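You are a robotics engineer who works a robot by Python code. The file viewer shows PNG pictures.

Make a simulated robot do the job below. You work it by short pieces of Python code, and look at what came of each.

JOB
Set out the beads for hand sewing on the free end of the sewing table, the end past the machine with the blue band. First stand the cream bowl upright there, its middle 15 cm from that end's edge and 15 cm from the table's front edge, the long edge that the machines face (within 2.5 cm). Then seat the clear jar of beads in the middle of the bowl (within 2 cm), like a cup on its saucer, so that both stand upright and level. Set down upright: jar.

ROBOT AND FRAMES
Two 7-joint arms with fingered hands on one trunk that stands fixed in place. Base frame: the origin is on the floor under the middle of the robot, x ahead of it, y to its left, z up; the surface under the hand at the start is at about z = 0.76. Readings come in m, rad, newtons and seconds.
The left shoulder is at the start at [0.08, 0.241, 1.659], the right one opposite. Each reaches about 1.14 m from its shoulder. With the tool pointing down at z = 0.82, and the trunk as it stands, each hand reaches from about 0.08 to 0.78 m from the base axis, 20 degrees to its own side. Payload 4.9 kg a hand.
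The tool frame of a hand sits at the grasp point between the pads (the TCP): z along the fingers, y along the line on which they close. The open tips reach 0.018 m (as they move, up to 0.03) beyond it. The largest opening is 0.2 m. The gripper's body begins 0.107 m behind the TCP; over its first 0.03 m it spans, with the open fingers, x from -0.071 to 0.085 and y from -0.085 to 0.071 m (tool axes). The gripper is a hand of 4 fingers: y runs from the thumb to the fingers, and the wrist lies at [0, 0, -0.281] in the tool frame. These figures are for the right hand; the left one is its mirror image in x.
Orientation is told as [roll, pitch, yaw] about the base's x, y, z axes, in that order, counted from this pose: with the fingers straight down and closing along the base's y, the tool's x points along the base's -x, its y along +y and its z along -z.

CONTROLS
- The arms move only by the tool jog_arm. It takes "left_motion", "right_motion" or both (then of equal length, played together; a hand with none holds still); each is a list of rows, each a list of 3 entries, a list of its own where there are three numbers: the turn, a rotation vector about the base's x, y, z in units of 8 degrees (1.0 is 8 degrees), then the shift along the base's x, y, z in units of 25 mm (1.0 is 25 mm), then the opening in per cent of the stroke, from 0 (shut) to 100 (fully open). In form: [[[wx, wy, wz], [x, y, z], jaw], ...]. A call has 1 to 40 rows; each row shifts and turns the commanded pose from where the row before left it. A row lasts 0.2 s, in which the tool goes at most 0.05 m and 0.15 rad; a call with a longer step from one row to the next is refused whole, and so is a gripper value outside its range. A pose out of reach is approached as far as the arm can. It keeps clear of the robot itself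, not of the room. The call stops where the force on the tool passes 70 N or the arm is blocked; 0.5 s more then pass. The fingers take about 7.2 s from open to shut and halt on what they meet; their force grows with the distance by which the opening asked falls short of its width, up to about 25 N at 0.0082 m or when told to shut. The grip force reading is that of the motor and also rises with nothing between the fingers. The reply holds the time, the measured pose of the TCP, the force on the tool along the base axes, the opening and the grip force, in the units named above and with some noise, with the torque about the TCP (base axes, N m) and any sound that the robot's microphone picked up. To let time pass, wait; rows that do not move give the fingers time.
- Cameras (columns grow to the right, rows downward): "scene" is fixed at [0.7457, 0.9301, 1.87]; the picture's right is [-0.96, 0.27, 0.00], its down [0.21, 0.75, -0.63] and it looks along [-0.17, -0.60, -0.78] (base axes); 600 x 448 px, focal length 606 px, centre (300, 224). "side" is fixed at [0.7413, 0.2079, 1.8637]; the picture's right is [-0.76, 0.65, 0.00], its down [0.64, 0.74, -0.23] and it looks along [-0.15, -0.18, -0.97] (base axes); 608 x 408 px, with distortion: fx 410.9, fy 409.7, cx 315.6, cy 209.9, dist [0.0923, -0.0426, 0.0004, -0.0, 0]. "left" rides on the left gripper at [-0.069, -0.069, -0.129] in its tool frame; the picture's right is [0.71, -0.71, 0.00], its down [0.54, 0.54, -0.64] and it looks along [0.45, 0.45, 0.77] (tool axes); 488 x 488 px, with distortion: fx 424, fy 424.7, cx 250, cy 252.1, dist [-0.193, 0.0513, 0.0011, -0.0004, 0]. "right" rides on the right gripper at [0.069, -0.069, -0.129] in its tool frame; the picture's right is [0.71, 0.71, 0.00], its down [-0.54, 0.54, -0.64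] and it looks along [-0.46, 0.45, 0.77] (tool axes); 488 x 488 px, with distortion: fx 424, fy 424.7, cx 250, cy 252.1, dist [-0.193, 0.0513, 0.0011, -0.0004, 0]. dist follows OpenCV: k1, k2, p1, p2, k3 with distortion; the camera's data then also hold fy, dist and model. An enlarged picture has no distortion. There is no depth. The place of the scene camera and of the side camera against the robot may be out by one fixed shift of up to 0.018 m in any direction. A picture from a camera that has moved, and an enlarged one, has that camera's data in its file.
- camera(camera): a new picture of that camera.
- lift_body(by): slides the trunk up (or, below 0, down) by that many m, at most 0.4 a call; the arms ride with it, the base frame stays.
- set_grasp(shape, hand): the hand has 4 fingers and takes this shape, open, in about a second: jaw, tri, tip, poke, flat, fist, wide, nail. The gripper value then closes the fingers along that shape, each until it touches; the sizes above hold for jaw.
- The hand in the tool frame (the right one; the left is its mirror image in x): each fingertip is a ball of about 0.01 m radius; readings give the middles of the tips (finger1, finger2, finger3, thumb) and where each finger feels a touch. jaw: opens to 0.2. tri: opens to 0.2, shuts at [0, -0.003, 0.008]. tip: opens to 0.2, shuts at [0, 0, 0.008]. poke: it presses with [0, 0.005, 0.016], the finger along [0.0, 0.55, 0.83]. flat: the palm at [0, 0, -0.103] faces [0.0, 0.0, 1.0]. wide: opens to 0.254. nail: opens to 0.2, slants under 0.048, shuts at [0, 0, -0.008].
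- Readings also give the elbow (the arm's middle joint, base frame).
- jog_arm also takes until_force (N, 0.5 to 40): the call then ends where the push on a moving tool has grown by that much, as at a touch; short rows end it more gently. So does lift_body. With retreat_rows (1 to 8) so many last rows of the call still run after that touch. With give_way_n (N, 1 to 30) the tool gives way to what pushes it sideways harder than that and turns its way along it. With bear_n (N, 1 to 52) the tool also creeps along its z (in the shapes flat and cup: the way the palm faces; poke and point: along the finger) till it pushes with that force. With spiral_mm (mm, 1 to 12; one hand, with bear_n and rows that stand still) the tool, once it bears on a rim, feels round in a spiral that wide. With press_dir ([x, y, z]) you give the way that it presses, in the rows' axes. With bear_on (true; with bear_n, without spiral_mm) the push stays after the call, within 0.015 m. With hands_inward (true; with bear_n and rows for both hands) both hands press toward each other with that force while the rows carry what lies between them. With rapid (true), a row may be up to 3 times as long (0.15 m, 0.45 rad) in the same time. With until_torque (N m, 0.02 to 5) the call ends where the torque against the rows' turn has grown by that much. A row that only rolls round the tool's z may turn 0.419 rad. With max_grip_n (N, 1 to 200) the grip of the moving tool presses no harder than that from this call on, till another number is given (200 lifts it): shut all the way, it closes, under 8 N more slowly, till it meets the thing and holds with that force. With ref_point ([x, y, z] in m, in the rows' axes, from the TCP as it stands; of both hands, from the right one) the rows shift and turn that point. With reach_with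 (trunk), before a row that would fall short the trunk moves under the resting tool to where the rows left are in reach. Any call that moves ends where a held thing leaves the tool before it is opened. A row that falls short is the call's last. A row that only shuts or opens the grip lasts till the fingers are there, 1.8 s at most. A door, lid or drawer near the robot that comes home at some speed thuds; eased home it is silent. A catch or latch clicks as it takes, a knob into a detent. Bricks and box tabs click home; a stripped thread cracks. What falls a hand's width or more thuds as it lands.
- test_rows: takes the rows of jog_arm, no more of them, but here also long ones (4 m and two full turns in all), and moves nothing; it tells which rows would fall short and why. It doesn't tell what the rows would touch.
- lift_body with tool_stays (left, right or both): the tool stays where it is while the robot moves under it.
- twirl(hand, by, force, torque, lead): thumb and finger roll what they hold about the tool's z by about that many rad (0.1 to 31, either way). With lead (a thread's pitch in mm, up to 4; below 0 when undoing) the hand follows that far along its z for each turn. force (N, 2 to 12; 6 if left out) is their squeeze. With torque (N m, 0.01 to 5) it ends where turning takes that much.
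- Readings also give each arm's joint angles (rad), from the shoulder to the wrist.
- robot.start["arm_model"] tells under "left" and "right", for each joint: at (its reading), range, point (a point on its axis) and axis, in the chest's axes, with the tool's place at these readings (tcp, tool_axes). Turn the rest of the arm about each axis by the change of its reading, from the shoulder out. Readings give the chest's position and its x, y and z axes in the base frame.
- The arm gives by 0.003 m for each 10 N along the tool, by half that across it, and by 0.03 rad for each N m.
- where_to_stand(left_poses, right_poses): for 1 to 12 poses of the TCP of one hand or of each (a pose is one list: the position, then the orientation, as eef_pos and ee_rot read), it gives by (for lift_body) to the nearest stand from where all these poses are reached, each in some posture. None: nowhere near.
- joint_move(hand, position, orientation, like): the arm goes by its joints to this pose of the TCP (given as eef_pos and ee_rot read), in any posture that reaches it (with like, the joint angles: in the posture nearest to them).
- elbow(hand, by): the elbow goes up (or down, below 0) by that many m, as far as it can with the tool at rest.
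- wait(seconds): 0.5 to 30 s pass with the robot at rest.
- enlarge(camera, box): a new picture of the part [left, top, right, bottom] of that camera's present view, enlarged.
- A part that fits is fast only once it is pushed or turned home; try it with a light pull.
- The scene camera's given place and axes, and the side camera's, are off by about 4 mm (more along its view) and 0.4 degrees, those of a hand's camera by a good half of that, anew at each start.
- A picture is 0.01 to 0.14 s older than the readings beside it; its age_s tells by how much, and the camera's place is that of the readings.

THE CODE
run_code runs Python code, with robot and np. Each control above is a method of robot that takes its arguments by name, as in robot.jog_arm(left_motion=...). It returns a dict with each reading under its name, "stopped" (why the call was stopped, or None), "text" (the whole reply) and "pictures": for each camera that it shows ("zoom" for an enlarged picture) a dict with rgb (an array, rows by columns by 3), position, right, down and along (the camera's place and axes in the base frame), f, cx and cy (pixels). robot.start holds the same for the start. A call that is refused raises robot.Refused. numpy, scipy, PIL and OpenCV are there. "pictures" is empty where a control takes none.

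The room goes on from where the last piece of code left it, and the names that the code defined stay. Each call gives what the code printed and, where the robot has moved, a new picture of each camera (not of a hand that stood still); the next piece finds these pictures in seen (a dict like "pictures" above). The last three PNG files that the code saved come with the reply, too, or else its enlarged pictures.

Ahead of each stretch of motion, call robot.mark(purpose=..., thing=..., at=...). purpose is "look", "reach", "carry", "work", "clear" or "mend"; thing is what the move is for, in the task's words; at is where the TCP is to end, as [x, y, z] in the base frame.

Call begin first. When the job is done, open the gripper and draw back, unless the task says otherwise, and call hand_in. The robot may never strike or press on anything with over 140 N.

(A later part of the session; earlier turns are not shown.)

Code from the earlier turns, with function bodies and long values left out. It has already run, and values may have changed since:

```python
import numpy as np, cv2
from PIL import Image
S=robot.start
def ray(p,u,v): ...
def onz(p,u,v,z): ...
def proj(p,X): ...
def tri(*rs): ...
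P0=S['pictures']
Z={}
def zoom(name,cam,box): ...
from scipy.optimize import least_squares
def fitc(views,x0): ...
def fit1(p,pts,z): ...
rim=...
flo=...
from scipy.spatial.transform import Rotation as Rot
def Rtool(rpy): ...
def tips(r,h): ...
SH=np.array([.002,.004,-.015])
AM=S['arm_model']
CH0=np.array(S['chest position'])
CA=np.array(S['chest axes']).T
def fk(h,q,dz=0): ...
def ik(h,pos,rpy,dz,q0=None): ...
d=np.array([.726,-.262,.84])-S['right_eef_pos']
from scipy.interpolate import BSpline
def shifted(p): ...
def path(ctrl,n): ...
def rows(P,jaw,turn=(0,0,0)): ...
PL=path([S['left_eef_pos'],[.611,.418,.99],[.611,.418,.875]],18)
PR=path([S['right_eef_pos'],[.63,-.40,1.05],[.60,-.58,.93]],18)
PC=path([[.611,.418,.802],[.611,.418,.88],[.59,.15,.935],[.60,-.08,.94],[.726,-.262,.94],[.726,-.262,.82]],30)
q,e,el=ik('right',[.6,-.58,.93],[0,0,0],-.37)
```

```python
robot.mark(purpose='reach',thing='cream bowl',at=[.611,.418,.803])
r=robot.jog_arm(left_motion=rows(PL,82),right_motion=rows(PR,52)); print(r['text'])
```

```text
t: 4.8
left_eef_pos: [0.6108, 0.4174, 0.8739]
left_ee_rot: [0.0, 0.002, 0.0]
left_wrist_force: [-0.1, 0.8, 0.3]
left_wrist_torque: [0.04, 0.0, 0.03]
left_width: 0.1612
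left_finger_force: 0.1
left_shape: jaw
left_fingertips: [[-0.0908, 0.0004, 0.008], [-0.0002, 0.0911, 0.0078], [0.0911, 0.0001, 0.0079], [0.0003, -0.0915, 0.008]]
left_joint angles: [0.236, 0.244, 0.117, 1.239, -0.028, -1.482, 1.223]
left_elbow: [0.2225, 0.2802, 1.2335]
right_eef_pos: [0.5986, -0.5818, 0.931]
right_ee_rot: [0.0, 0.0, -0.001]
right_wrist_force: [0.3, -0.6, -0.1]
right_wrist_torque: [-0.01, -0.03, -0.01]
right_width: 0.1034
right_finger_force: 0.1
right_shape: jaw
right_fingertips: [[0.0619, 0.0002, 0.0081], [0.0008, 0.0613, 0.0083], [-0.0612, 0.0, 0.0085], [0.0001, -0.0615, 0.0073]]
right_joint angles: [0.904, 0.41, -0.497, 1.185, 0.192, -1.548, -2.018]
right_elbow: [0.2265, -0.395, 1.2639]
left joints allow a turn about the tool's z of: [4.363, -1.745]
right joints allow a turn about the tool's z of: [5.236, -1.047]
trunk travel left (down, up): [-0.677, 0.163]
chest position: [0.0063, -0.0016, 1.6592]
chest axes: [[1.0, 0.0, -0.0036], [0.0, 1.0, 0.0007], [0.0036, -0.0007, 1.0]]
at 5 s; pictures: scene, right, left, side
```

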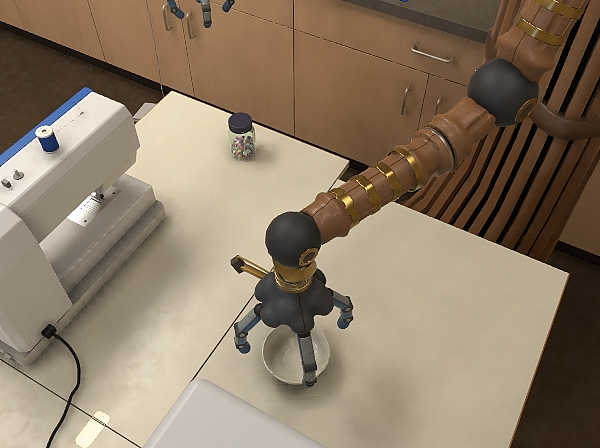

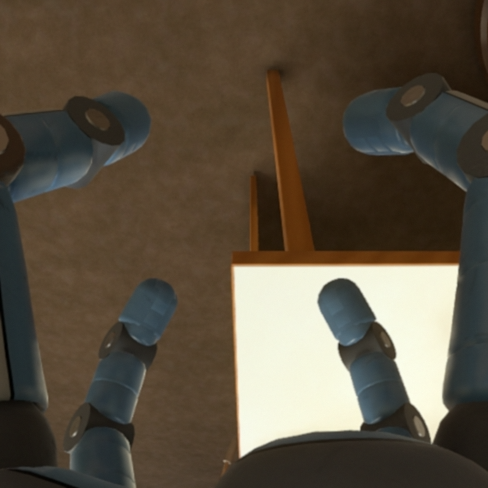

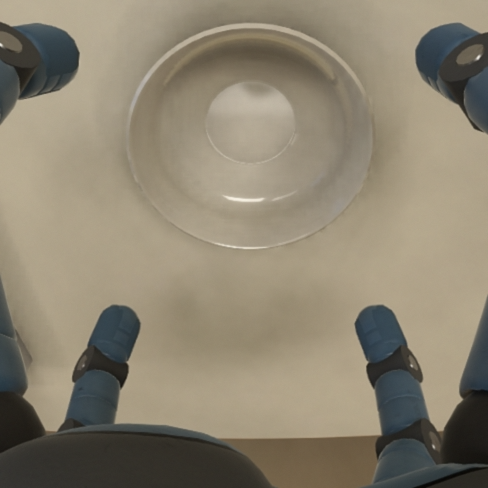

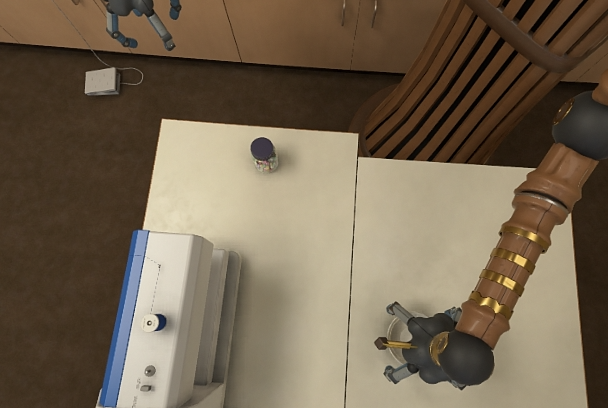

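```python
P1=dict(seen)
rim2=(P1['left'],[(250,22.5),(127,140),(374,140),(250,249),(160,60),(340,60)])
flo2=(P1['left'],[(251,80),(206,122),(296,122),(251,163)])
print(fitc([rim[2],rim2],[.61,.42,.8,.065]),fitc([flo[2],flo2],[.61,.42,.77,.027]))
for z in (.755,.76,.765): print(z,onz(P1['right'],231,263.5,z),onz(P1['right'],237.5,455,z),onz(P1['right'],457,263,z),onz(P0['right'],5,115,z),onz(P0['right'],70,305,z))
zoom('sc_jar2','scene',[205,98,280,173]); zoom('sc_hand','scene',[220,270,370,400]); zoom('sd_end','side',[135,100,375,260])
```

```text
(array([0.6103, 0.4179, 0.8069, 0.0641]), np.float64(0.001)) (array([0.6103, 0.4172, 0.7705, 0.0262]), np.float64(0.0005))
0.755 [ 0.73421956 -0.46988211  0.755     ] [ 1.04325575 -0.16374216  0.755     ] [ 0.57243994 -0.3089179   0.755     ] [ 0.92453744 -0.28299395  0.755     ] [ 1.15643338 -0.05704974  0.755     ]
0.76 [ 0.7308783 -0.472809   0.76     ] [ 1.03487311 -0.17166317  0.76      ] [ 0.57173782 -0.31447063  0.76      ] [ 0.92094969 -0.28205335  0.76      ] [ 1.15028833 -0.05860081  0.76      ]
0.765 [ 0.72753703 -0.47573588  0.765     ] [ 1.02649047 -0.17958418  0.765     ] [ 0.5710357  -0.32002336  0.765     ] [ 0.91736194 -0.28111274  0.765     ] [ 1.14414328 -0.06015187  0.765     ]
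sc_jar2 {'position': array([0.7457, 0.9301, 1.87  ]), 'right': array([-0.9625,  0.2714,  0.    ]), 'down': array([ 0.2116,  0.7504, -0.6262]), 'along': array([-0.1699, -0.6027, -0.7797]), 'f': 3618.4, 'cx': 643.5, 'cy': 752.6, 'age_s': 0.091, 'rgb': (448, 600, 3)}
sc_hand {'position': array([0.7457, 0.9301, 1.87  ]), 'right': array([-0.9625,  0.2714,  0.    ]), 'down': array([ 0.2116,  0.7504, -0.6262]), 'along': array([-0.1699, -0.6027, -0.7797]), 'f': 2087.5, 'cx': 317.2, 'cy': -158.5, 'age_s': 0.091, 'rgb': (448, 600, 3)}
sd_end {'position': array([0.7413, 0.2079, 1.8637]), 'right': array([-0.7564,  0.6541,  0.    ]), 'down': array([ 0.636 ,  0.7354, -0.2339]), 'along': array([-0.153 , -0.1769, -0.9723]), 'f': 1054.2, 'cx': 455.9, 'cy': 280.7, 'age_s': 0.088, 'rgb': (410, 608, 3)}
at 5 s; pictures: sc_jar2.png, sc_hand.png, sd_end.png
```

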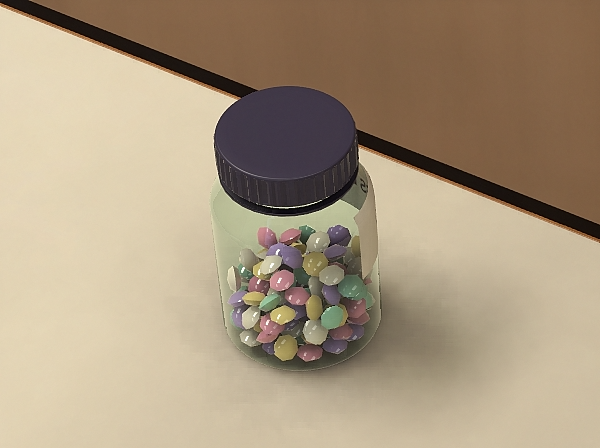

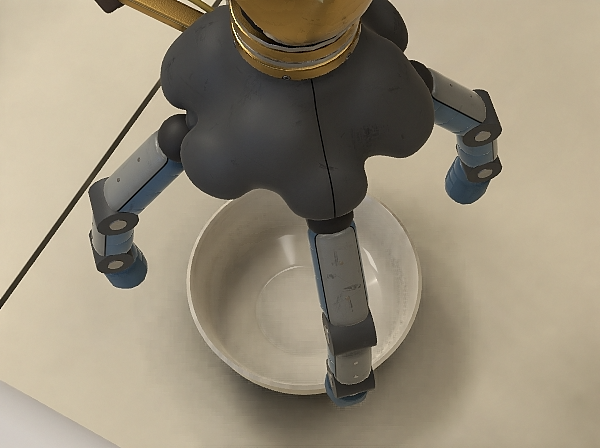

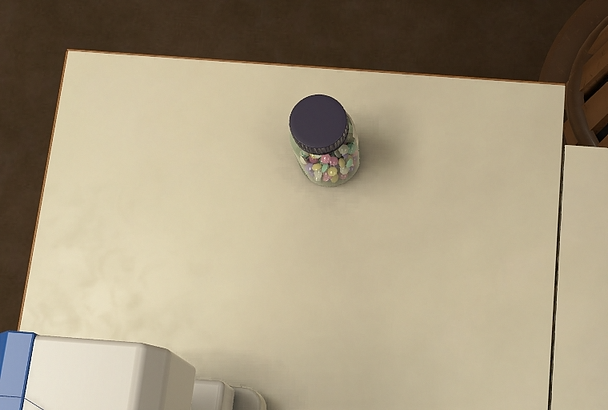

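```python
TG=np.array([.729,-.262])
r=robot.lift_body(by=-.36,tool_stays='both'); print(r['text'])
```

```text
t: 7.9
left_eef_pos: [0.6109, 0.4166, 0.8766]
left_ee_rot: [0.0, 0.0, 0.0]
left_wrist_force: [1.1, 0.2, -0.1]
left_wrist_torque: [-0.02, 0.03, -0.04]
left_width: 0.1612
left_finger_force: 0.1
left_shape: jaw
left_fingertips: [[-0.0908, 0.0004, 0.008], [-0.0002, 0.0911, 0.0078], [0.0911, 0.0001, 0.0079], [0.0003, -0.0915, 0.008]]
left_joint angles: [0.239, 0.255, 0.103, 1.658, -0.026, -1.908, 1.222]
left_elbow: [0.2285, 0.2818, 1.0597]
right_eef_pos: [0.5986, -0.5821, 0.9315]
right_ee_rot: [0.0, 0.0, -0.001]
right_wrist_force: [0.2, -0.4, 0.1]
right_wrist_torque: [0.01, 0.02, -0.02]
right_width: 0.1034
right_finger_force: 0.1
right_shape: jaw
right_fingertips: [[0.0619, 0.0002, 0.0081], [0.0008, 0.0613, 0.0083], [-0.0612, 0.0, 0.0085], [0.0001, -0.0615, 0.0073]]
right_joint angles: [0.929, 0.456, -0.478, 1.555, 0.22, -1.955, -1.979]
right_elbow: [0.2335, -0.4131, 1.0971]
right hand out of reach, approached as far as the arm can: row 1
trunk travel left (down, up): [-0.498, 0.342]
chest position: [0.0057, -0.0004, 1.4815]
chest axes: [[1.0, 0.0, -0.0038], [0.0, 1.0, 0.0008], [0.0038, -0.0008, 1.0]]
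at 8 s; pictures: scene, side
```

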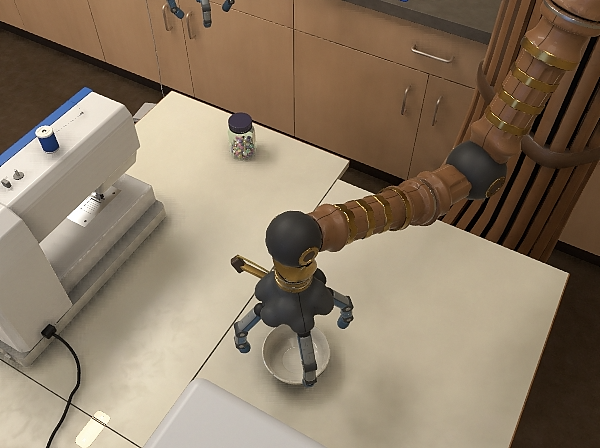

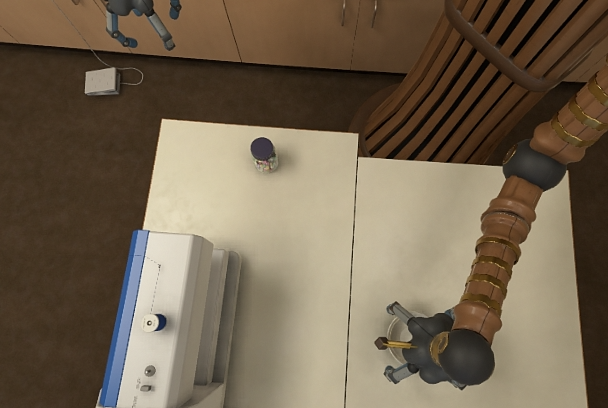

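```python
G=np.array([.6104,.4178,.799])
PD=path([r['left_eef_pos'],G],6)
for zt in (.95,.97,.99):
    PC=path([G,G+[0,0,.05],[.615,.2,.88],[.615,-.07,.95],[*TG,zt]],26)
    print(zt,robot.test_rows(left_motion=rows(PD,82)+rows(PC,60))['text'])
print(PC[::2].round(3))
```

```text
0.95 every row is in reach
left fingertips at the last pose, as now bent (base frame): [[0.819, -0.262, 0.94], [0.728, -0.171, 0.94], [0.637, -0.262, 0.94], [0.728, -0.354, 0.94]]
0.97 every row is in reach
left fingertips at the last pose, as now bent (base frame): [[0.819, -0.262, 0.961], [0.728, -0.171, 0.961], [0.637, -0.262, 0.961], [0.728, -0.354, 0.961]]
0.99 every row is in reach
left fingertips at the last pose, as now bent (base frame): [[0.819, -0.262, 0.98], [0.728, -0.171, 0.98], [0.637, -0.262, 0.98], [0.728, -0.354, 0.98]]
[[ 0.61   0.418  0.799]
 [ 0.61   0.415  0.815]
 [ 0.611  0.381  0.845]
 [ 0.612  0.319  0.863]
 [ 0.614  0.25   0.874]
 [ 0.615  0.181  0.887]
 [ 0.615  0.113  0.903]
 [ 0.616  0.045  0.92 ]
 [ 0.625 -0.022  0.937]
 [ 0.645 -0.088  0.952]
 [ 0.67  -0.151  0.966]
 [ 0.699 -0.208  0.979]
 [ 0.721 -0.248  0.987]
 [ 0.729 -0.262  0.99 ]]
at 8 s; pictures: scene, side
```

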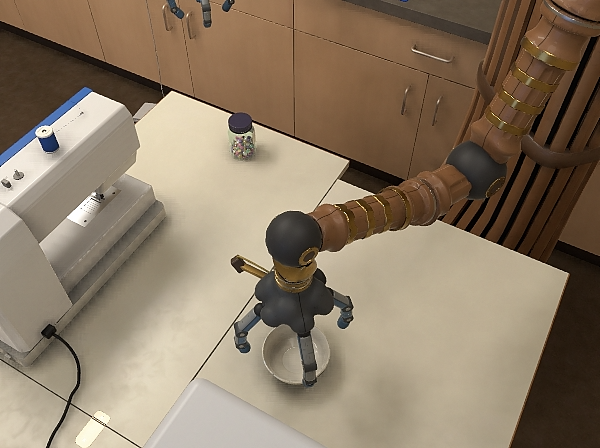

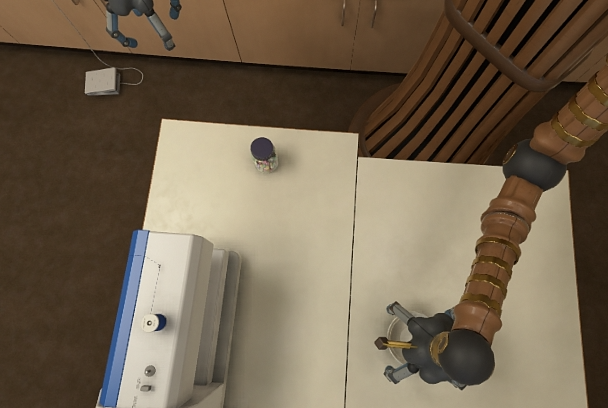

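```python
still=lambda j,n=1:[[[0,0,0],[0,0,0],j] for _ in range(n)]
robot.mark(purpose='reach',thing='cream bowl',at=list(G))
r=robot.jog_arm(left_motion=rows(PD,np.linspace(80,75,6))+still(50,3),max_grip_n=12); print(r['text'])
zoom('sc_hand','scene',[220,290,370,410]);
```

```text
t: 11.1
left_eef_pos: [0.6114, 0.4183, 0.7962]
left_ee_rot: [0.0, 0.002, 0.0]
left_wrist_force: [0.2, 0.5, 0.5]
left_mean force: [-0.08, -0.27, -0.11]
left_wrist_torque: [-0.03, -0.02, -0.01]
left_width: 0.1131
left_finger_force: 12.0
left_shape: jaw
left_fingertips: [[-0.0656, -0.0001, 0.0073], [0.0001, 0.0643, 0.008], [0.0663, -0.0001, 0.0079], [0.0003, -0.0674, 0.0088]]
left_touch: [[-0.0594, -0.0018, 0.0065], [0.0004, 0.0574, 0.0063], [0.0585, 0.0009, 0.0059], [0.0005, -0.0636, -0.0063]]
left_joint angles: [0.236, 0.23, 0.11, 1.497, -0.024, -1.724, 1.223]
left_elbow: [0.2168, 0.2793, 1.0557]
right_eef_pos: [0.5987, -0.582, 0.931]
right_ee_rot: [0.0, 0.0, -0.001]
right_wrist_force: [-0.5, 0.0, -0.1]
right_mean force: [0.05, -0.06, 0.0]
right_wrist_torque: [-0.01, -0.03, 0.0]
right_width: 0.1034
right_finger_force: 0.0
right_shape: jaw
right_fingertips: [[0.0619, 0.0002, 0.0081], [0.0008, 0.0613, 0.0083], [-0.0612, 0.0, 0.0085], [0.0001, -0.0615, 0.0073]]
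right_joint angles: [0.929, 0.456, -0.478, 1.553, 0.22, -1.955, -1.979]
right_elbow: [0.2335, -0.4131, 1.0971]
left joints allow a turn about the tool's z of: [4.363, -1.745]
trunk travel left (down, up): [-0.498, 0.342]
chest position: [0.0057, -0.0003, 1.4815]
chest axes: [[1.0, 0.0, -0.0038], [0.0, 1.0, 0.0007], [0.0038, -0.0007, 1.0]]
sc_hand {'position': array([0.7457, 0.9301, 1.87  ]), 'right': array([-0.9625,  0.2714,  0.    ]), 'down': array([ 0.2116,  0.7504, -0.6262]), 'along': array([-0.1699, -0.6027, -0.7797]), 'f': 2261.5, 'cx': 318.7, 'cy': -246.4, 'age_s': 0.065, 'rgb': (448, 600, 3)}
at 11 s; pictures: scene, left, side, sc_hand.png
```

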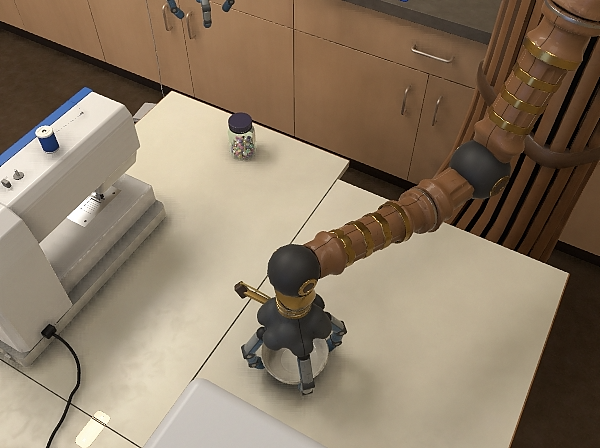

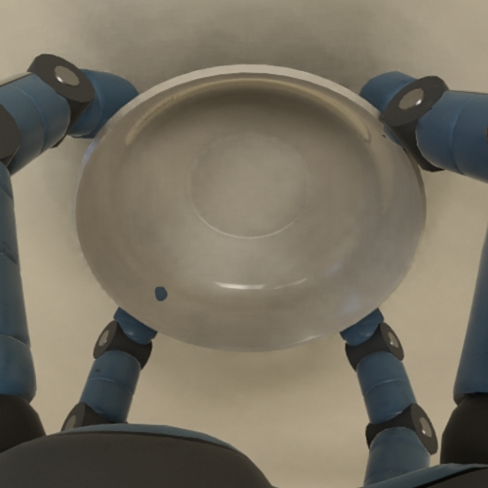

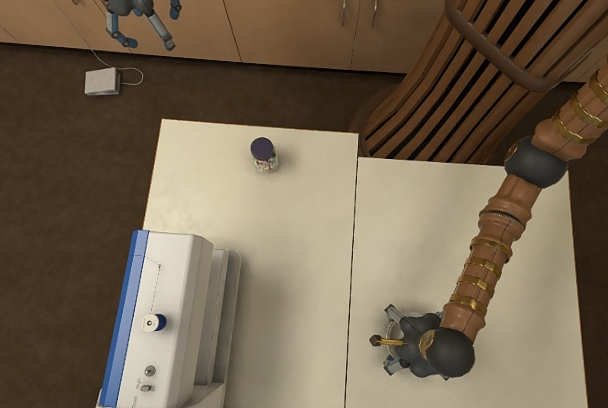

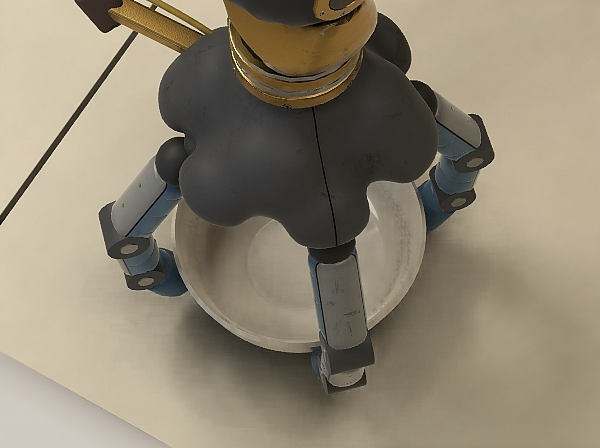

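```python
G=np.array(r['left_eef_pos']); PG=dict(seen)
PC=path([G,G+[0,0,.05],[.612,.2,.885],[.612,-.07,.96],[*TG,.965]],28)
J=np.array([.585,-.179])
print([(round(np.hypot(*(p[:2]-J)),3),round(p[2]-.037,3)) for p in PC[15:24]])
t=robot.test_rows(left_motion=rows(PC,50))['text']; print(t)
if t.startswith('every'):
    robot.mark(purpose='carry',thing='cream bowl',at=[*TG,.797])
    r=robot.jog_arm(left_motion=rows(PC,50)); print(r['text'])
```

```text
[(np.float64(0.231), np.float64(0.889)), (np.float64(0.201), np.float64(0.897)), (np.float64(0.171), np.float64(0.903)), (np.float64(0.142), np.float64(0.909)), (np.float64(0.118), np.float64(0.913)), (np.float64(0.098), np.float64(0.917)), (np.float64(0.088), np.float64(0.92)), (np.float64(0.091), np.float64(0.923)), (np.float64(0.104), np.float64(0.925))]
every row is in reach
left fingertips at the last pose, as now bent (base frame): [[0.793, -0.262, 0.958], [0.727, -0.198, 0.958], [0.661, -0.263, 0.958], [0.727, -0.329, 0.958]]
t: 18.1
left_eef_pos: [0.7265, -0.2614, 0.9641]
left_ee_rot: [0.0, 0.002, 0.0]
left_wrist_force: [0.5, -0.5, -2.1]
left_wrist_torque: [-0.02, 0.03, -0.01]
left_width: 0.1121
left_finger_force: 12.0
left_shape: jaw
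left_fingertips: [[-0.065, 0.0011, 0.008], [-0.0002, 0.0648, 0.008], [0.0658, -0.0001, 0.008], [0.0, -0.0662, 0.0083]]
left_touch: [[-0.0594, 0.0005, 0.0052], [0.0005, 0.0578, 0.0055], [0.0602, 0.0014, 0.0055], [0.0005, -0.0618, -0.0062]]
left_joint angles: [-0.527, 1.025, -0.454, 0.618, 0.384, -1.587, 2.354]
left_elbow: [0.4168, 0.0234, 1.2819]
right_eef_pos: [0.5985, -0.5818, 0.9315]
right_ee_rot: [0.0, 0.0, -0.001]
right_wrist_force: [0.8, 0.6, 0.0]
right_wrist_torque: [0.02, 0.0, 0.01]
right_width: 0.1034
right_finger_force: 0.0
right_shape: jaw
right_fingertips: [[0.0619, 0.0002, 0.0081], [0.0008, 0.0613, 0.0083], [-0.0612, 0.0, 0.0085], [0.0001, -0.0615, 0.0073]]
right_joint angles: [0.929, 0.454, -0.478, 1.566, 0.22, -1.962, -1.977]
right_elbow: [0.2307, -0.4124, 1.0956]
left joints allow a turn about the tool's z of: [5.411, -0.698]
trunk travel left (down, up): [-0.498, 0.342]
chest position: [0.0075, -0.0036, 1.4816]
chest axes: [[1.0, 0.0, -0.0046], [0.0, 1.0, 0.0029], [0.0046, -0.0029, 1.0]]
at 18 s; pictures: scene, left, side
```

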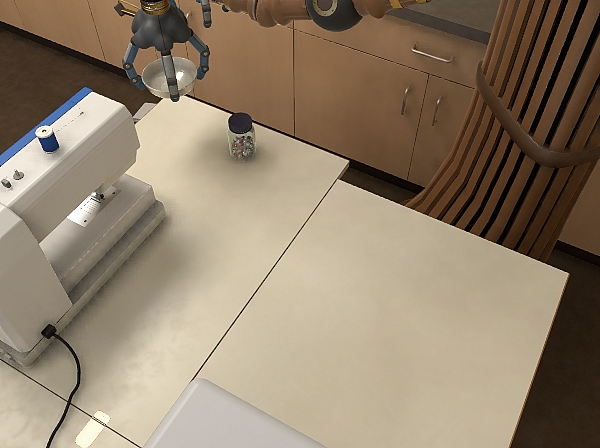

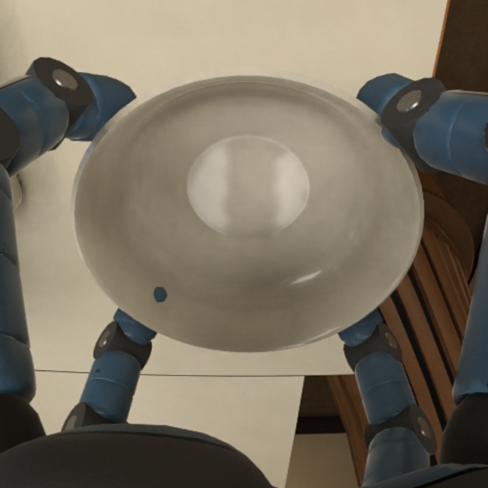

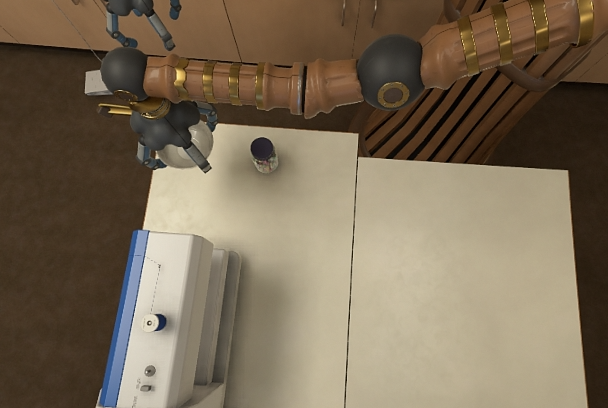

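```python
r=robot.lift_body(by=-.157); print(r['left_eef_pos'],r['left_wrist_force'],r['right_eef_pos'],r['right_wrist_force'],r['stopped'])
if not r['stopped']:
    r=robot.lift_body(by=-(r['left_eef_pos'][2]-.7945),until_force=2.5); print(r['text'])
zoom('sc_set','scene',[110,60,270,180]);
```

```text
[0.7251, -0.2619, 0.8099] [-0.5, 0.1, -1.4] [0.598, -0.5811, 0.7741] [-0.3, -0.1, -0.1] None
t: 22.3
left_eef_pos: [0.7266, -0.2613, 0.7968]
left_ee_rot: [0.002, 0.002, 0.0]
left_wrist_force: [0.1, -0.2, -1.2]
left_wrist_torque: [-0.02, -0.02, -0.01]
left_width: 0.1122
left_finger_force: 11.9
left_shape: jaw
left_fingertips: [[-0.065, 0.0011, 0.008], [-0.0002, 0.0648, 0.008], [0.0665, 0.0006, 0.0083], [0.0, -0.0662, 0.0083]]
left_touch: [[-0.059, 0.0, 0.0061], [-0.0005, 0.059, 0.0064], [0.0603, 0.0024, 0.0063], [0.0005, -0.0614, -0.0055]]
left_joint angles: [-0.522, 1.033, -0.482, 0.611, 0.408, -1.585, 2.361]
left_elbow: [0.4219, 0.0244, 1.1101]
right_eef_pos: [0.5985, -0.5836, 0.7607]
right_ee_rot: [0.0, 0.0, -0.001]
right_wrist_force: [0.3, -0.3, 1.0]
right_wrist_torque: [-0.04, 0.03, 0.0]
right_width: 0.1034
right_finger_force: 0.0
right_shape: jaw
right_fingertips: [[0.0619, 0.0002, 0.0081], [0.0008, 0.0613, 0.0083], [-0.0612, 0.0, 0.0085], [0.0001, -0.0615, 0.0073]]
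right_joint angles: [0.929, 0.457, -0.478, 1.566, 0.22, -1.963, -1.977]
right_elbow: [0.2329, -0.4139, 0.9243]
trunk travel left (down, up): [-0.328, 0.512]
chest position: [0.0059, -0.0038, 1.3102]
chest axes: [[1.0, 0.0, -0.0047], [0.0, 1.0, 0.003], [0.0047, -0.003, 1.0]]
stopped: the force on the tool changed by as much as was asked; the commanded pose is now the measured one
sc_set {'position': array([0.7457, 0.9301, 1.87  ]), 'right': array([-0.9625,  0.2714,  0.    ]), 'down': array([ 0.2116,  0.7504, -0.6262]), 'along': array([-0.1699, -0.6027, -0.7797]), 'f': 2261.5, 'cx': 710.7, 'cy': 612.3, 'age_s': 0.082, 'rgb': (448, 600, 3)}
at 22 s; pictures: scene, right, left, side, sc_set.png
```

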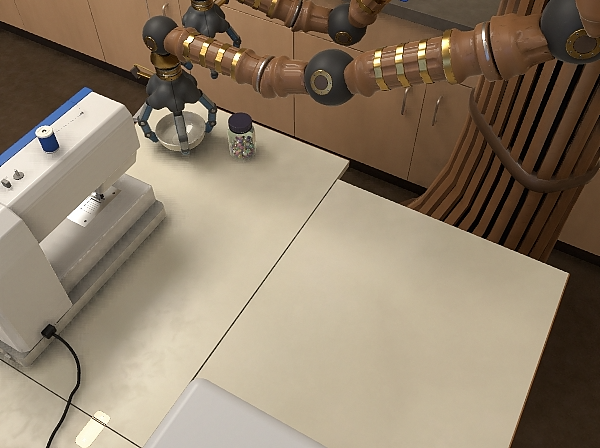

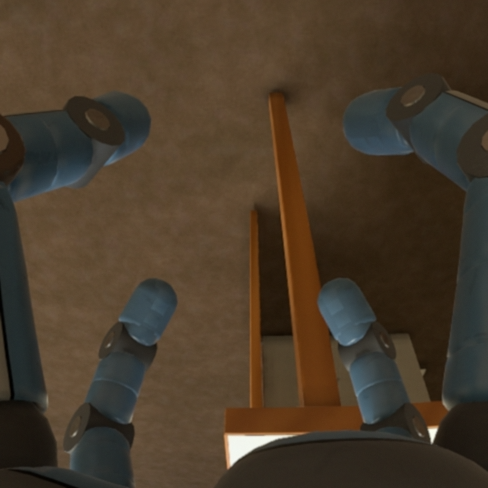

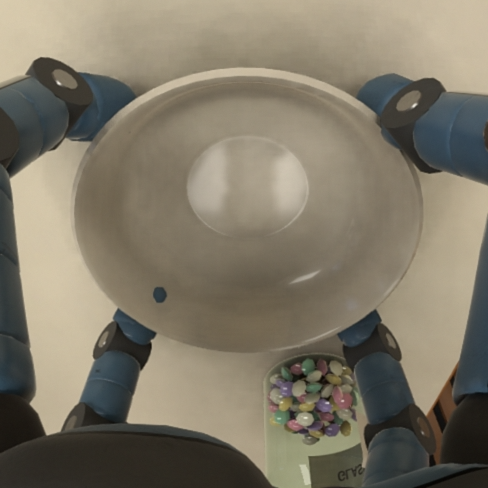

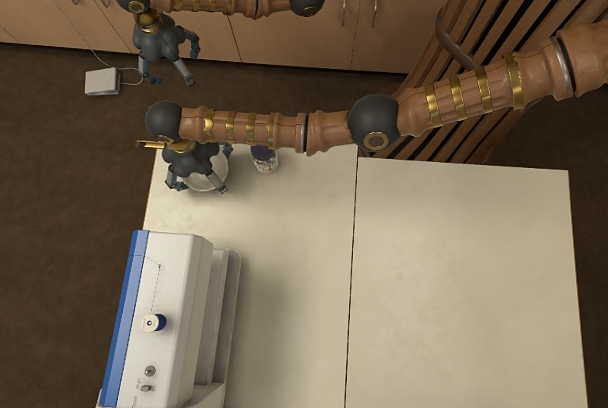

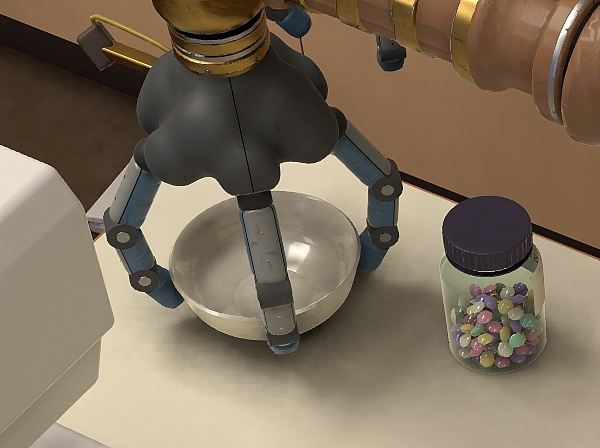

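```python
PS=dict(seen)
robot.mark(purpose='clear',thing='cream bowl',at=[.727,-.261,.99])
r=robot.jog_arm(left_motion=still(78,1)); print(r['left_width'],r['left_finger_force'],r.get('left_touch'),r['left_fingertips'],r['left_eef_pos'])
if r['left_width']>.147:
    r=robot.lift_body(by=.195); print(r['text'])
zoom('sc_set','scene',[135,90,265,170]);
```

```text
0.1528 0.1 None [[-0.0882, -0.0009, 0.0091], [0.0004, 0.0876, 0.0075], [0.0878, 0.0, 0.0091], [0.0001, -0.0871, 0.008]] [0.7257, -0.2616, 0.7972]
t: 26.8
left_eef_pos: [0.7257, -0.2613, 0.9906]
left_ee_rot: [0.002, 0.002, 0.0]
left_wrist_force: [-0.2, 0.3, -0.2]
left_wrist_torque: [-0.02, -0.01, 0.02]
left_width: 0.1528
left_finger_force: 0.1
left_shape: jaw
left_fingertips: [[-0.0882, 0.0001, 0.0082], [0.0004, 0.0876, 0.0075], [0.0878, 0.0, 0.0091], [0.0001, -0.0871, 0.008]]
left_joint angles: [-0.52, 1.028, -0.478, 0.62, 0.405, -1.588, 2.361]
left_elbow: [0.4168, 0.0253, 1.3047]
right_eef_pos: [0.5995, -0.5814, 0.9556]
right_ee_rot: [0.0, 0.0, -0.001]
right_wrist_force: [-1.1, 0.3, 0.9]
right_wrist_torque: [-0.01, 0.02, 0.0]
right_width: 0.1034
right_finger_force: 0.1
right_shape: jaw
right_fingertips: [[0.0619, 0.0002, 0.0081], [0.0008, 0.0613, 0.0083], [-0.0612, 0.0, 0.0085], [0.0001, -0.0615, 0.0073]]
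right_joint angles: [0.925, 0.452, -0.475, 1.566, 0.216, -1.962, -1.979]
right_elbow: [0.2321, -0.412, 1.1192]
trunk travel left (down, up): [-0.523, 0.317]
chest position: [0.0068, -0.0054, 1.5048]
chest axes: [[1.0, 0.0, -0.0047], [0.0, 1.0, 0.003], [0.0047, -0.003, 1.0]]
sc_set {'position': array([0.7457, 0.9301, 1.87  ]), 'right': array([-0.9625,  0.2714,  0.    ]), 'down': array([ 0.2116,  0.7504, -0.6262]), 'along': array([-0.1699, -0.6027, -0.7797]), 'f': 2795.8, 'cx': 761.5, 'cy': 657.8, 'age_s': 0.085, 'rgb': (448, 600, 3)}
at 27 s; pictures: scene, right, left, side, sc_set.png
```

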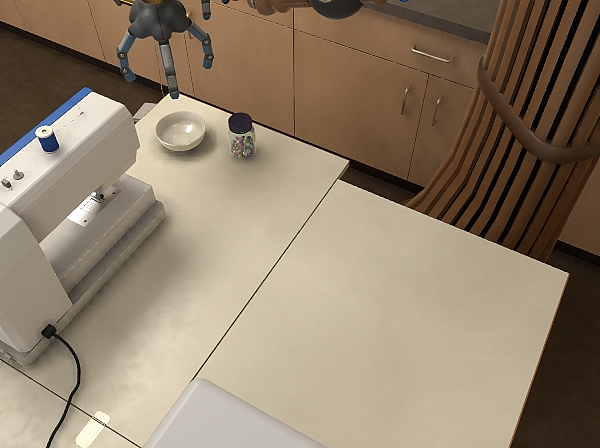

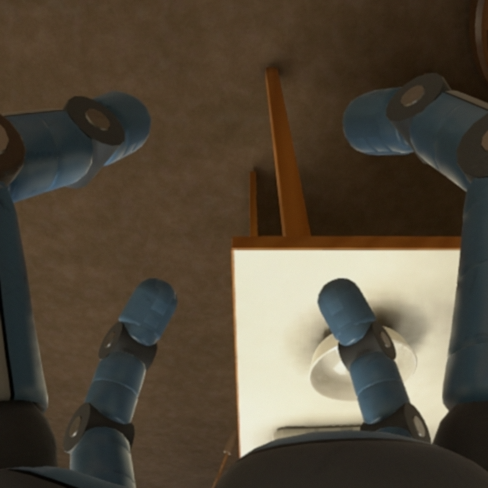

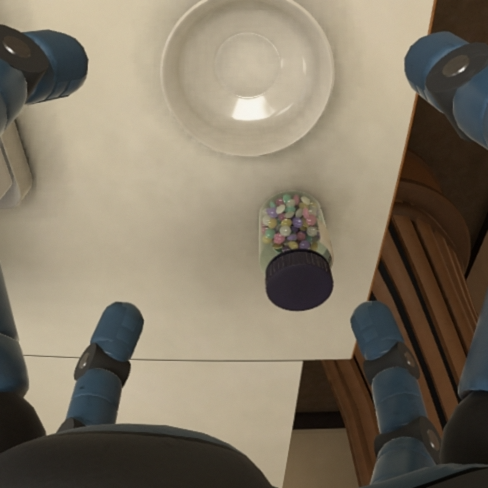

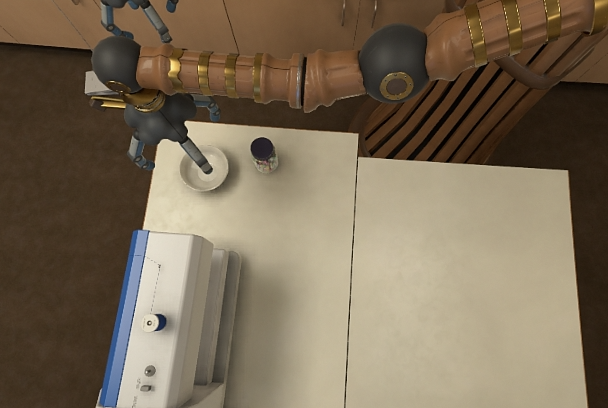

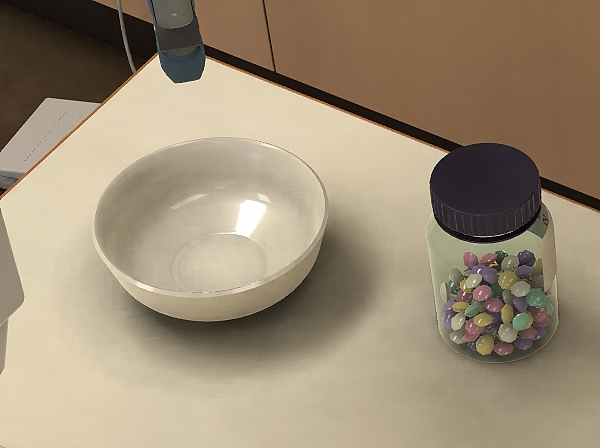

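```python
P2=dict(seen); p=shifted(Z['sc_set'])
b,e=fit1(p,[(93,226),(328,203),(222,137),(200,297),(130,162),(300,265)],.806); print('bowl scene',b,e)
def dline(c,a,b): a=a[:2];b=b[:2];d=(b-a)/np.linalg.norm(b-a); v=c[:2]-a; return abs(v[0]*d[1]-v[1]*d[0])
print('end',dline(b,onz(p,206,55,.761),onz(p,599,210,.761)),'front',dline(b,onz(p,157,54,.761),onz(p,0,196,.761)))
bl,e=fit1(P2['left'],[(161,70),(335,72),(247,157),(190,10),(305,10),(190,135)],.807); print('bowl left',bl,e)
print('end by left',dline(bl,onz(P2['left'],436,0,.76),onz(P2['left'],353.5,358,.76)))
print('lid left',fit1(P2['left'],[(266,287),(333,286),(298,311),(299,264)],.869))
LE=np.array([.59,.20,.93]); JH=np.array([.585,-.179,.922])
A=path([r['left_eef_pos'],[.61,-.08,.97],LE],16); A=np.vstack([A]+[A[-1:]]*6)
B=path([r['right_eef_pos'],JH],16); B=np.vstack([B[:1]]*6+[B])
print(np.linalg.norm((A-B)[:,:2],axis=1).round(2))
print(robot.test_rows(left_motion=rows(A,78),right_motion=rows(B,52))['text'])
```

```text
bowl scene [ 0.7263 -0.2607  0.0653] 0.0016
end 0.15040757057855564 front 0.1514607932660193
bowl left [ 0.7291 -0.2607  0.0643] 0.0003
end by left 0.1507175057395038
lid left (array([ 0.5895, -0.1822,  0.0281]), np.float64(0.0002))
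[0.34 0.35 0.36 0.38 0.41 0.44 0.47 0.5  0.52 0.53 0.54 0.54 0.55 0.55
 0.55 0.54 0.52 0.49 0.46 0.43 0.4  0.39 0.38]
every row is in reach
left fingertips at the last pose, as now bent (base frame): [[0.679, 0.2, 0.923], [0.591, 0.288, 0.923], [0.503, 0.2, 0.922], [0.591, 0.113, 0.923]]
right fingertips at the last pose, as now bent (base frame): [[0.521, -0.179, 0.914], [0.583, -0.117, 0.914], [0.645, -0.179, 0.914], [0.583, -0.241, 0.914]]
at 27 s; pictures: scene, side
```

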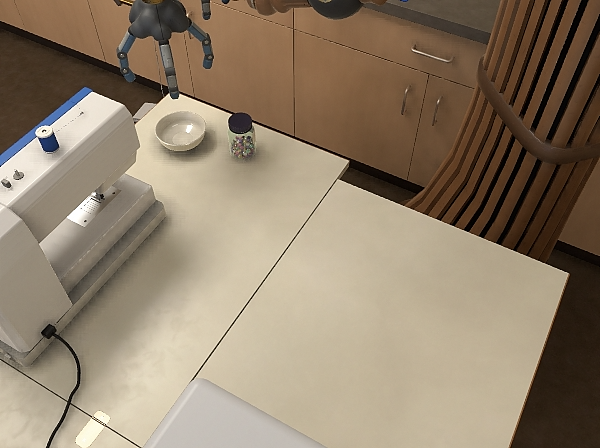

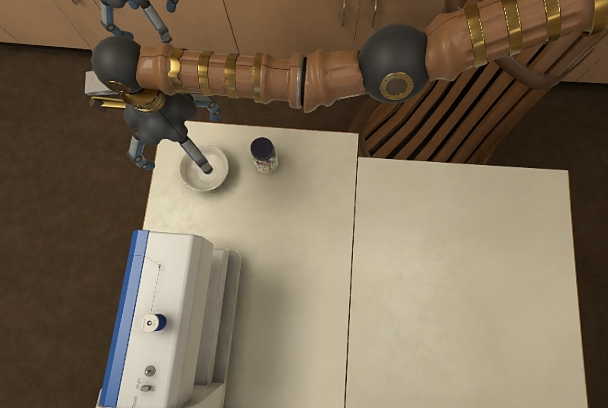

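```python
JH=np.array([.587,-.180,.922])
A=path([r['left_eef_pos'],[.59,-.10,.975],LE],17); A=np.vstack([A]+[A[-1:]]*4)
B=path([r['right_eef_pos'],JH],16); B=np.vstack([B[:1]]*5+[B])
robot.mark(purpose='reach',thing='clear jar of beads',at=[.587,-.18,.828])
r=robot.jog_arm(left_motion=rows(A,np.r_[[78]*12,[100]*9]),right_motion=rows(B,52)); print(r['text'])
```

```text
t: 32.1
left_eef_pos: [0.5906, 0.199, 0.9309]
left_ee_rot: [0.0, 0.002, 0.0]
left_wrist_force: [0.4, -0.4, -0.4]
left_wrist_torque: [0.03, -0.04, 0.01]
left_width: 0.1992
left_finger_force: 0.1
left_shape: jaw
left_fingertips: [[-0.1095, -0.0002, 0.0075], [0.0001, 0.1087, 0.0086], [0.1097, -0.0002, 0.0077], [0.0002, -0.1103, 0.0078]]
left_joint angles: [0.56, 0.227, -0.744, 1.84, 0.168, -2.002, 1.812]
left_elbow: [0.2044, 0.2877, 1.0756]
right_eef_pos: [0.5857, -0.1806, 0.9212]
right_ee_rot: [0.0, 0.0, -0.001]
right_wrist_force: [1.3, 0.1, -0.2]
right_wrist_torque: [0.0, -0.01, 0.02]
right_width: 0.1034
right_finger_force: 0.2
right_shape: jaw
right_fingertips: [[0.0619, 0.0002, 0.0081], [0.0008, 0.0613, 0.0083], [-0.0612, 0.0, 0.0085], [0.0001, -0.0615, 0.0073]]
right_joint angles: [0.583, 0.22, -0.813, 1.838, 0.173, -1.984, -1.283]
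right_elbow: [0.2019, -0.2855, 1.0766]
left joints allow a turn about the tool's z of: [5.76, -1.222]
right joints allow a turn about the tool's z of: [4.363, -2.618]
trunk travel left (down, up): [-0.523, 0.317]
chest position: [0.0056, 0.0002, 1.5064]
chest axes: [[1.0, 0.0, -0.0036], [0.0, 1.0, 0.0], [0.0036, 0.0, 1.0]]
at 32 s; pictures: scene, right, left, side
```

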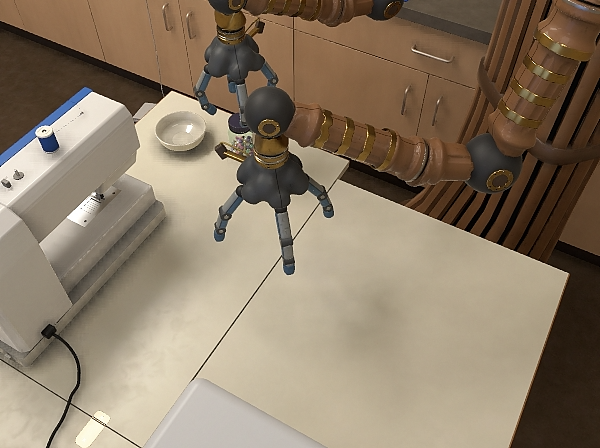

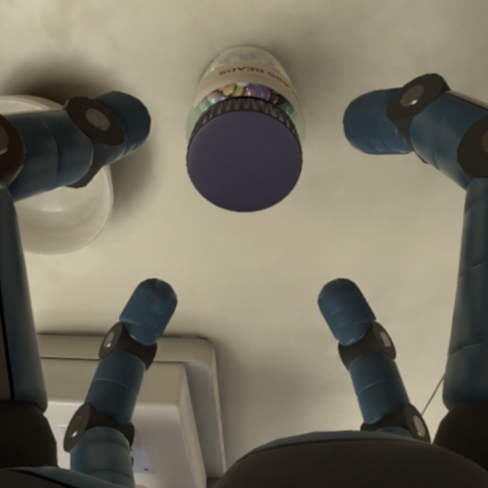

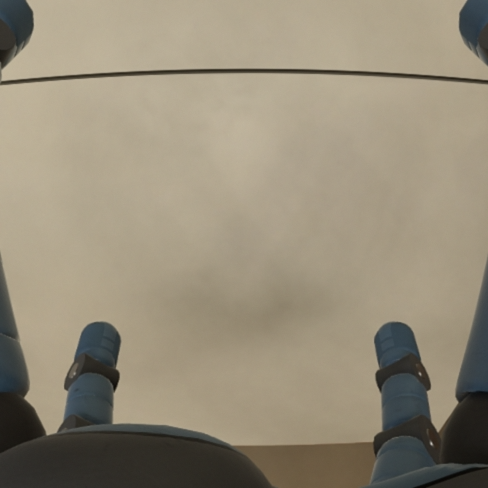

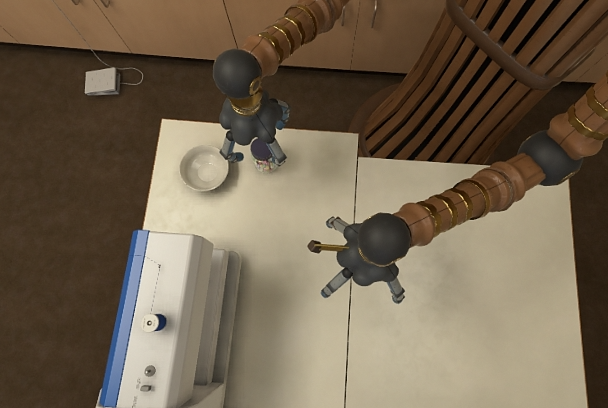

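```python
P3=dict(seen)
lp=[(187,163),(302,161),(245,212),(244,110)]
for z in (.866,.869,.872): print(z,fit1(P3['right'],lp,z))
print('bowl', [np.hypot(*(onz(P3['right'],u,v,.807)[:2]-[.7275,-.261])).round(4) for u,v in [(52,254),(114,195),(100,236)]])
p=shifted(Z['sc_jar2']); im=p['rgb'].copy(); th=np.linspace(0,2*np.pi,60)
for z,rad in [(.869,.028),(.832,.0335),(.818,.0335),(.764,.0335)]:
    uv=proj(p,np.c_[.5853+rad*np.cos(th),-.179+rad*np.sin(th),th*0+z]); cv2.polylines(im,[uv.round().astype(np.int32)],True,(255,0,0),1)
Image.fromarray(im).save('jarfit.png')
```

```text
0.866 (array([ 0.5884, -0.1806,  0.0281]), np.float64(0.0))
0.869 (array([ 0.5873, -0.1817,  0.0276]), np.float64(0.0))
0.872 (array([ 0.5861, -0.1828,  0.0272]), np.float64(0.0))
bowl [np.float64(0.0652), np.float64(0.0653), np.float64(0.0663)]
at 32 s; pictures: jarfit.png
```

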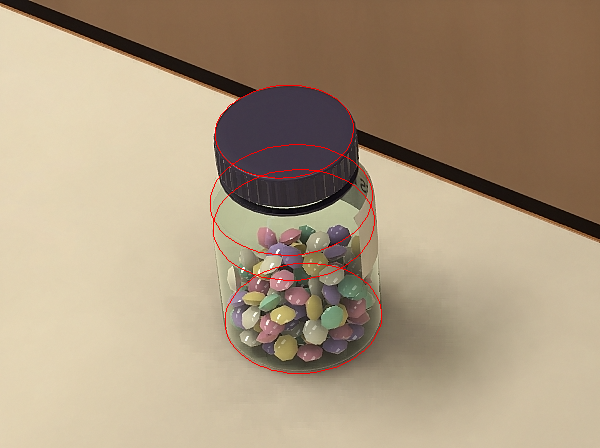

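```python
GJ=np.array([.5875,-.181,.8255])
robot.mark(purpose='reach',thing='clear jar of beads',at=list(GJ))
r=robot.jog_arm(right_motion=rows(path([r['right_eef_pos'],GJ],7),np.linspace(50,44,7))+still(20,3),max_grip_n=14); print(r['text'])
zoom('sd_grip','side',[165,90,315,200]);
```

```text
t: 35.4
left_eef_pos: [0.5905, 0.1985, 0.9313]
left_ee_rot: [0.0, 0.002, 0.0]
left_wrist_force: [0.0, 0.2, -0.2]
left_mean force: [-0.32, 0.1, 0.21]
left_wrist_torque: [-0.02, 0.01, -0.01]
left_width: 0.1992
left_finger_force: 0.0
left_shape: jaw
left_fingertips: [[-0.1095, -0.0002, 0.0075], [0.0001, 0.1087, 0.0086], [0.1097, -0.0002, 0.0077], [0.0002, -0.1103, 0.0078]]
left_joint angles: [0.559, 0.227, -0.744, 1.841, 0.168, -2.002, 1.813]
left_elbow: [0.2044, 0.2877, 1.0756]
right_eef_pos: [0.5866, -0.1805, 0.8254]
right_ee_rot: [-0.002, 0.0, -0.001]
right_wrist_force: [-0.7, -0.2, 0.4]
right_mean force: [0.03, -0.02, -0.18]
right_wrist_torque: [0.02, 0.03, -0.03]
right_width: 0.0619
right_finger_force: 13.9
right_shape: jaw
right_fingertips: [[0.0408, 0.0014, 0.0077], [0.0001, 0.0401, 0.0084], [-0.0395, -0.0009, 0.0084], [-0.0005, -0.0402, 0.0078]]
right_touch: [[0.0348, 0.0025, 0.0077], [-0.001, 0.0334, 0.0073], [-0.0321, -0.0019, 0.0085], [0.0011, -0.0332, 0.0076]]
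right_joint angles: [0.588, 0.164, -0.812, 1.653, 0.12, -1.765, -1.332]
right_elbow: [0.1837, -0.2728, 1.0702]
right joints allow a turn about the tool's z of: [4.363, -2.793]
trunk travel left (down, up): [-0.523, 0.317]
chest position: [0.0055, 0.0003, 1.5063]
chest axes: [[1.0, 0.0, -0.0035], [0.0, 1.0, -0.0001], [0.0035, 0.0001, 1.0]]
sd_grip {'position': array([0.7413, 0.2079, 1.8637]), 'right': array([-0.7564,  0.6541,  0.    ]), 'down': array([ 0.636 ,  0.7354, -0.2339]), 'along': array([-0.153 , -0.1769, -0.9723]), 'f': 1536.9, 'cx': 583.5, 'cy': 446.5, 'age_s': 0.09, 'rgb': (410, 608, 3)}
at 35 s; pictures: scene, right, side, sd_grip.png
```

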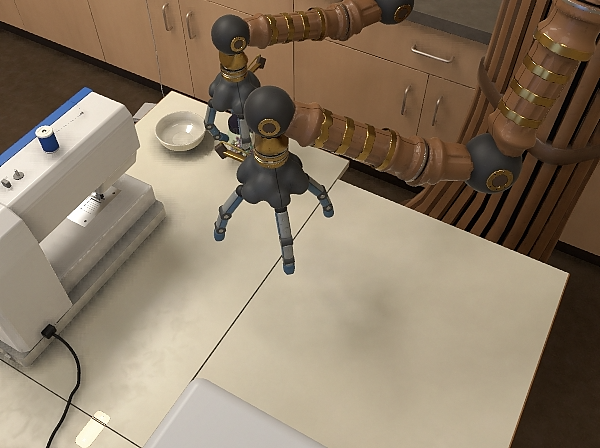

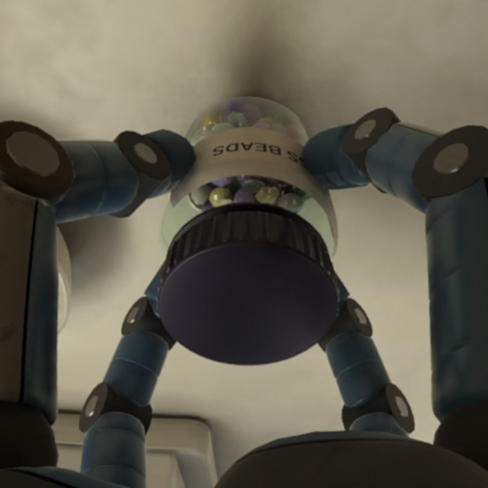

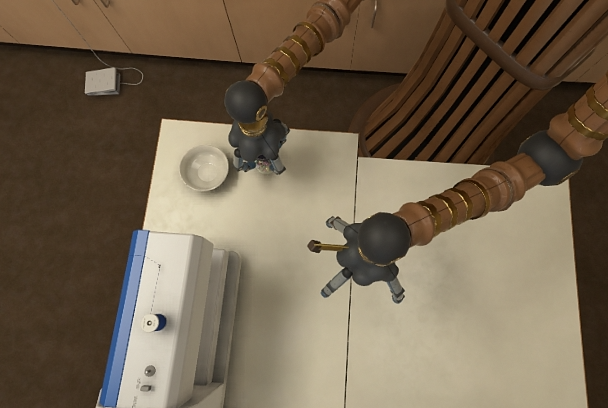

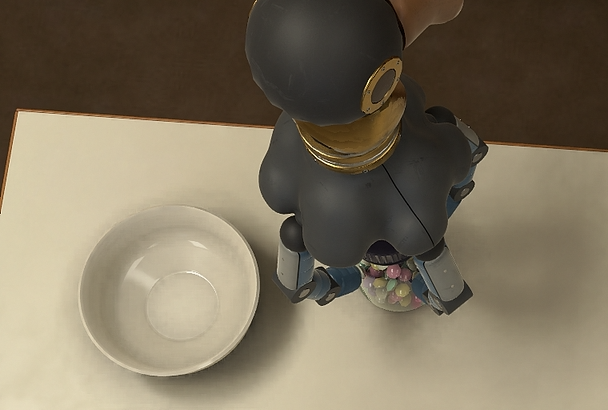

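```python
GJ=np.array(r['right_eef_pos']); BC=np.array([.7275,-.2612]); P4=dict(seen)
PJ=path([GJ,[GJ[0],GJ[1],.908],[*BC,.908],[*BC,.862]],15)
print([(round(float(np.hypot(*(p[:2]-BC))),3),round(float(p[2]-.0655),3)) for p in PJ])
robot.mark(purpose='carry',thing='clear jar of beads',at=[*BC,.837])
r=robot.jog_arm(right_motion=rows(PJ,20)); print('\n'.join(l for l in r['text'].split('\n') if not l.startswith('left')))
zoom('sc_set','scene',[125,80,235,165]);
```

```text
[(0.162, 0.76), (0.162, 0.764), (0.162, 0.775), (0.159, 0.792), (0.151, 0.809), (0.139, 0.824), (0.123, 0.835), (0.105, 0.84), (0.086, 0.842), (0.066, 0.842), (0.047, 0.84), (0.029, 0.835), (0.012, 0.825), (0.003, 0.812), (0.0, 0.801), (0.0, 0.796)]
t: 38.7
right_eef_pos: [0.7277, -0.2615, 0.8626]
right_ee_rot: [0.0, 0.002, -0.001]
right_wrist_force: [0.1, -0.4, -2.7]
right_wrist_torque: [0.01, -0.02, -0.05]
right_width: 0.0619
right_finger_force: 14.3
right_shape: jaw
right_fingertips: [[0.042, 0.0001, 0.0082], [0.0001, 0.0401, 0.0084], [-0.0392, 0.0001, 0.0078], [-0.0005, -0.0402, 0.0078]]
right_touch: [[0.035, 0.0013, 0.0075], [-0.0006, 0.0328, 0.008], [-0.0317, -0.0012, 0.0077], [0.0015, -0.0328, 0.0085]]
right_joint angles: [0.49, 0.527, -0.73, 1.292, 0.344, -1.691, -1.36]
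right_elbow: [0.3129, -0.3352, 1.1314]
right joints allow a turn about the tool's z of: [4.712, -2.094]
trunk travel left (down, up): [-0.523, 0.317]
chest position: [0.0068, 0.0001, 1.5063]
chest axes: [[1.0, 0.0, -0.0043], [0.0, 1.0, 0.0004], [0.0043, -0.0004, 1.0]]
sc_set {'position': array([0.7457, 0.9301, 1.87  ]), 'right': array([-0.9625,  0.2714,  0.    ]), 'down': array([ 0.2116,  0.7504, -0.6262]), 'along': array([-0.1699, -0.6027, -0.7797]), 'f': 3192.7, 'cx': 932.5, 'cy': 759.0, 'age_s': 0.083, 'rgb': (448, 600, 3)}
at 39 s; pictures: scene, right, side, sc_set.png
```

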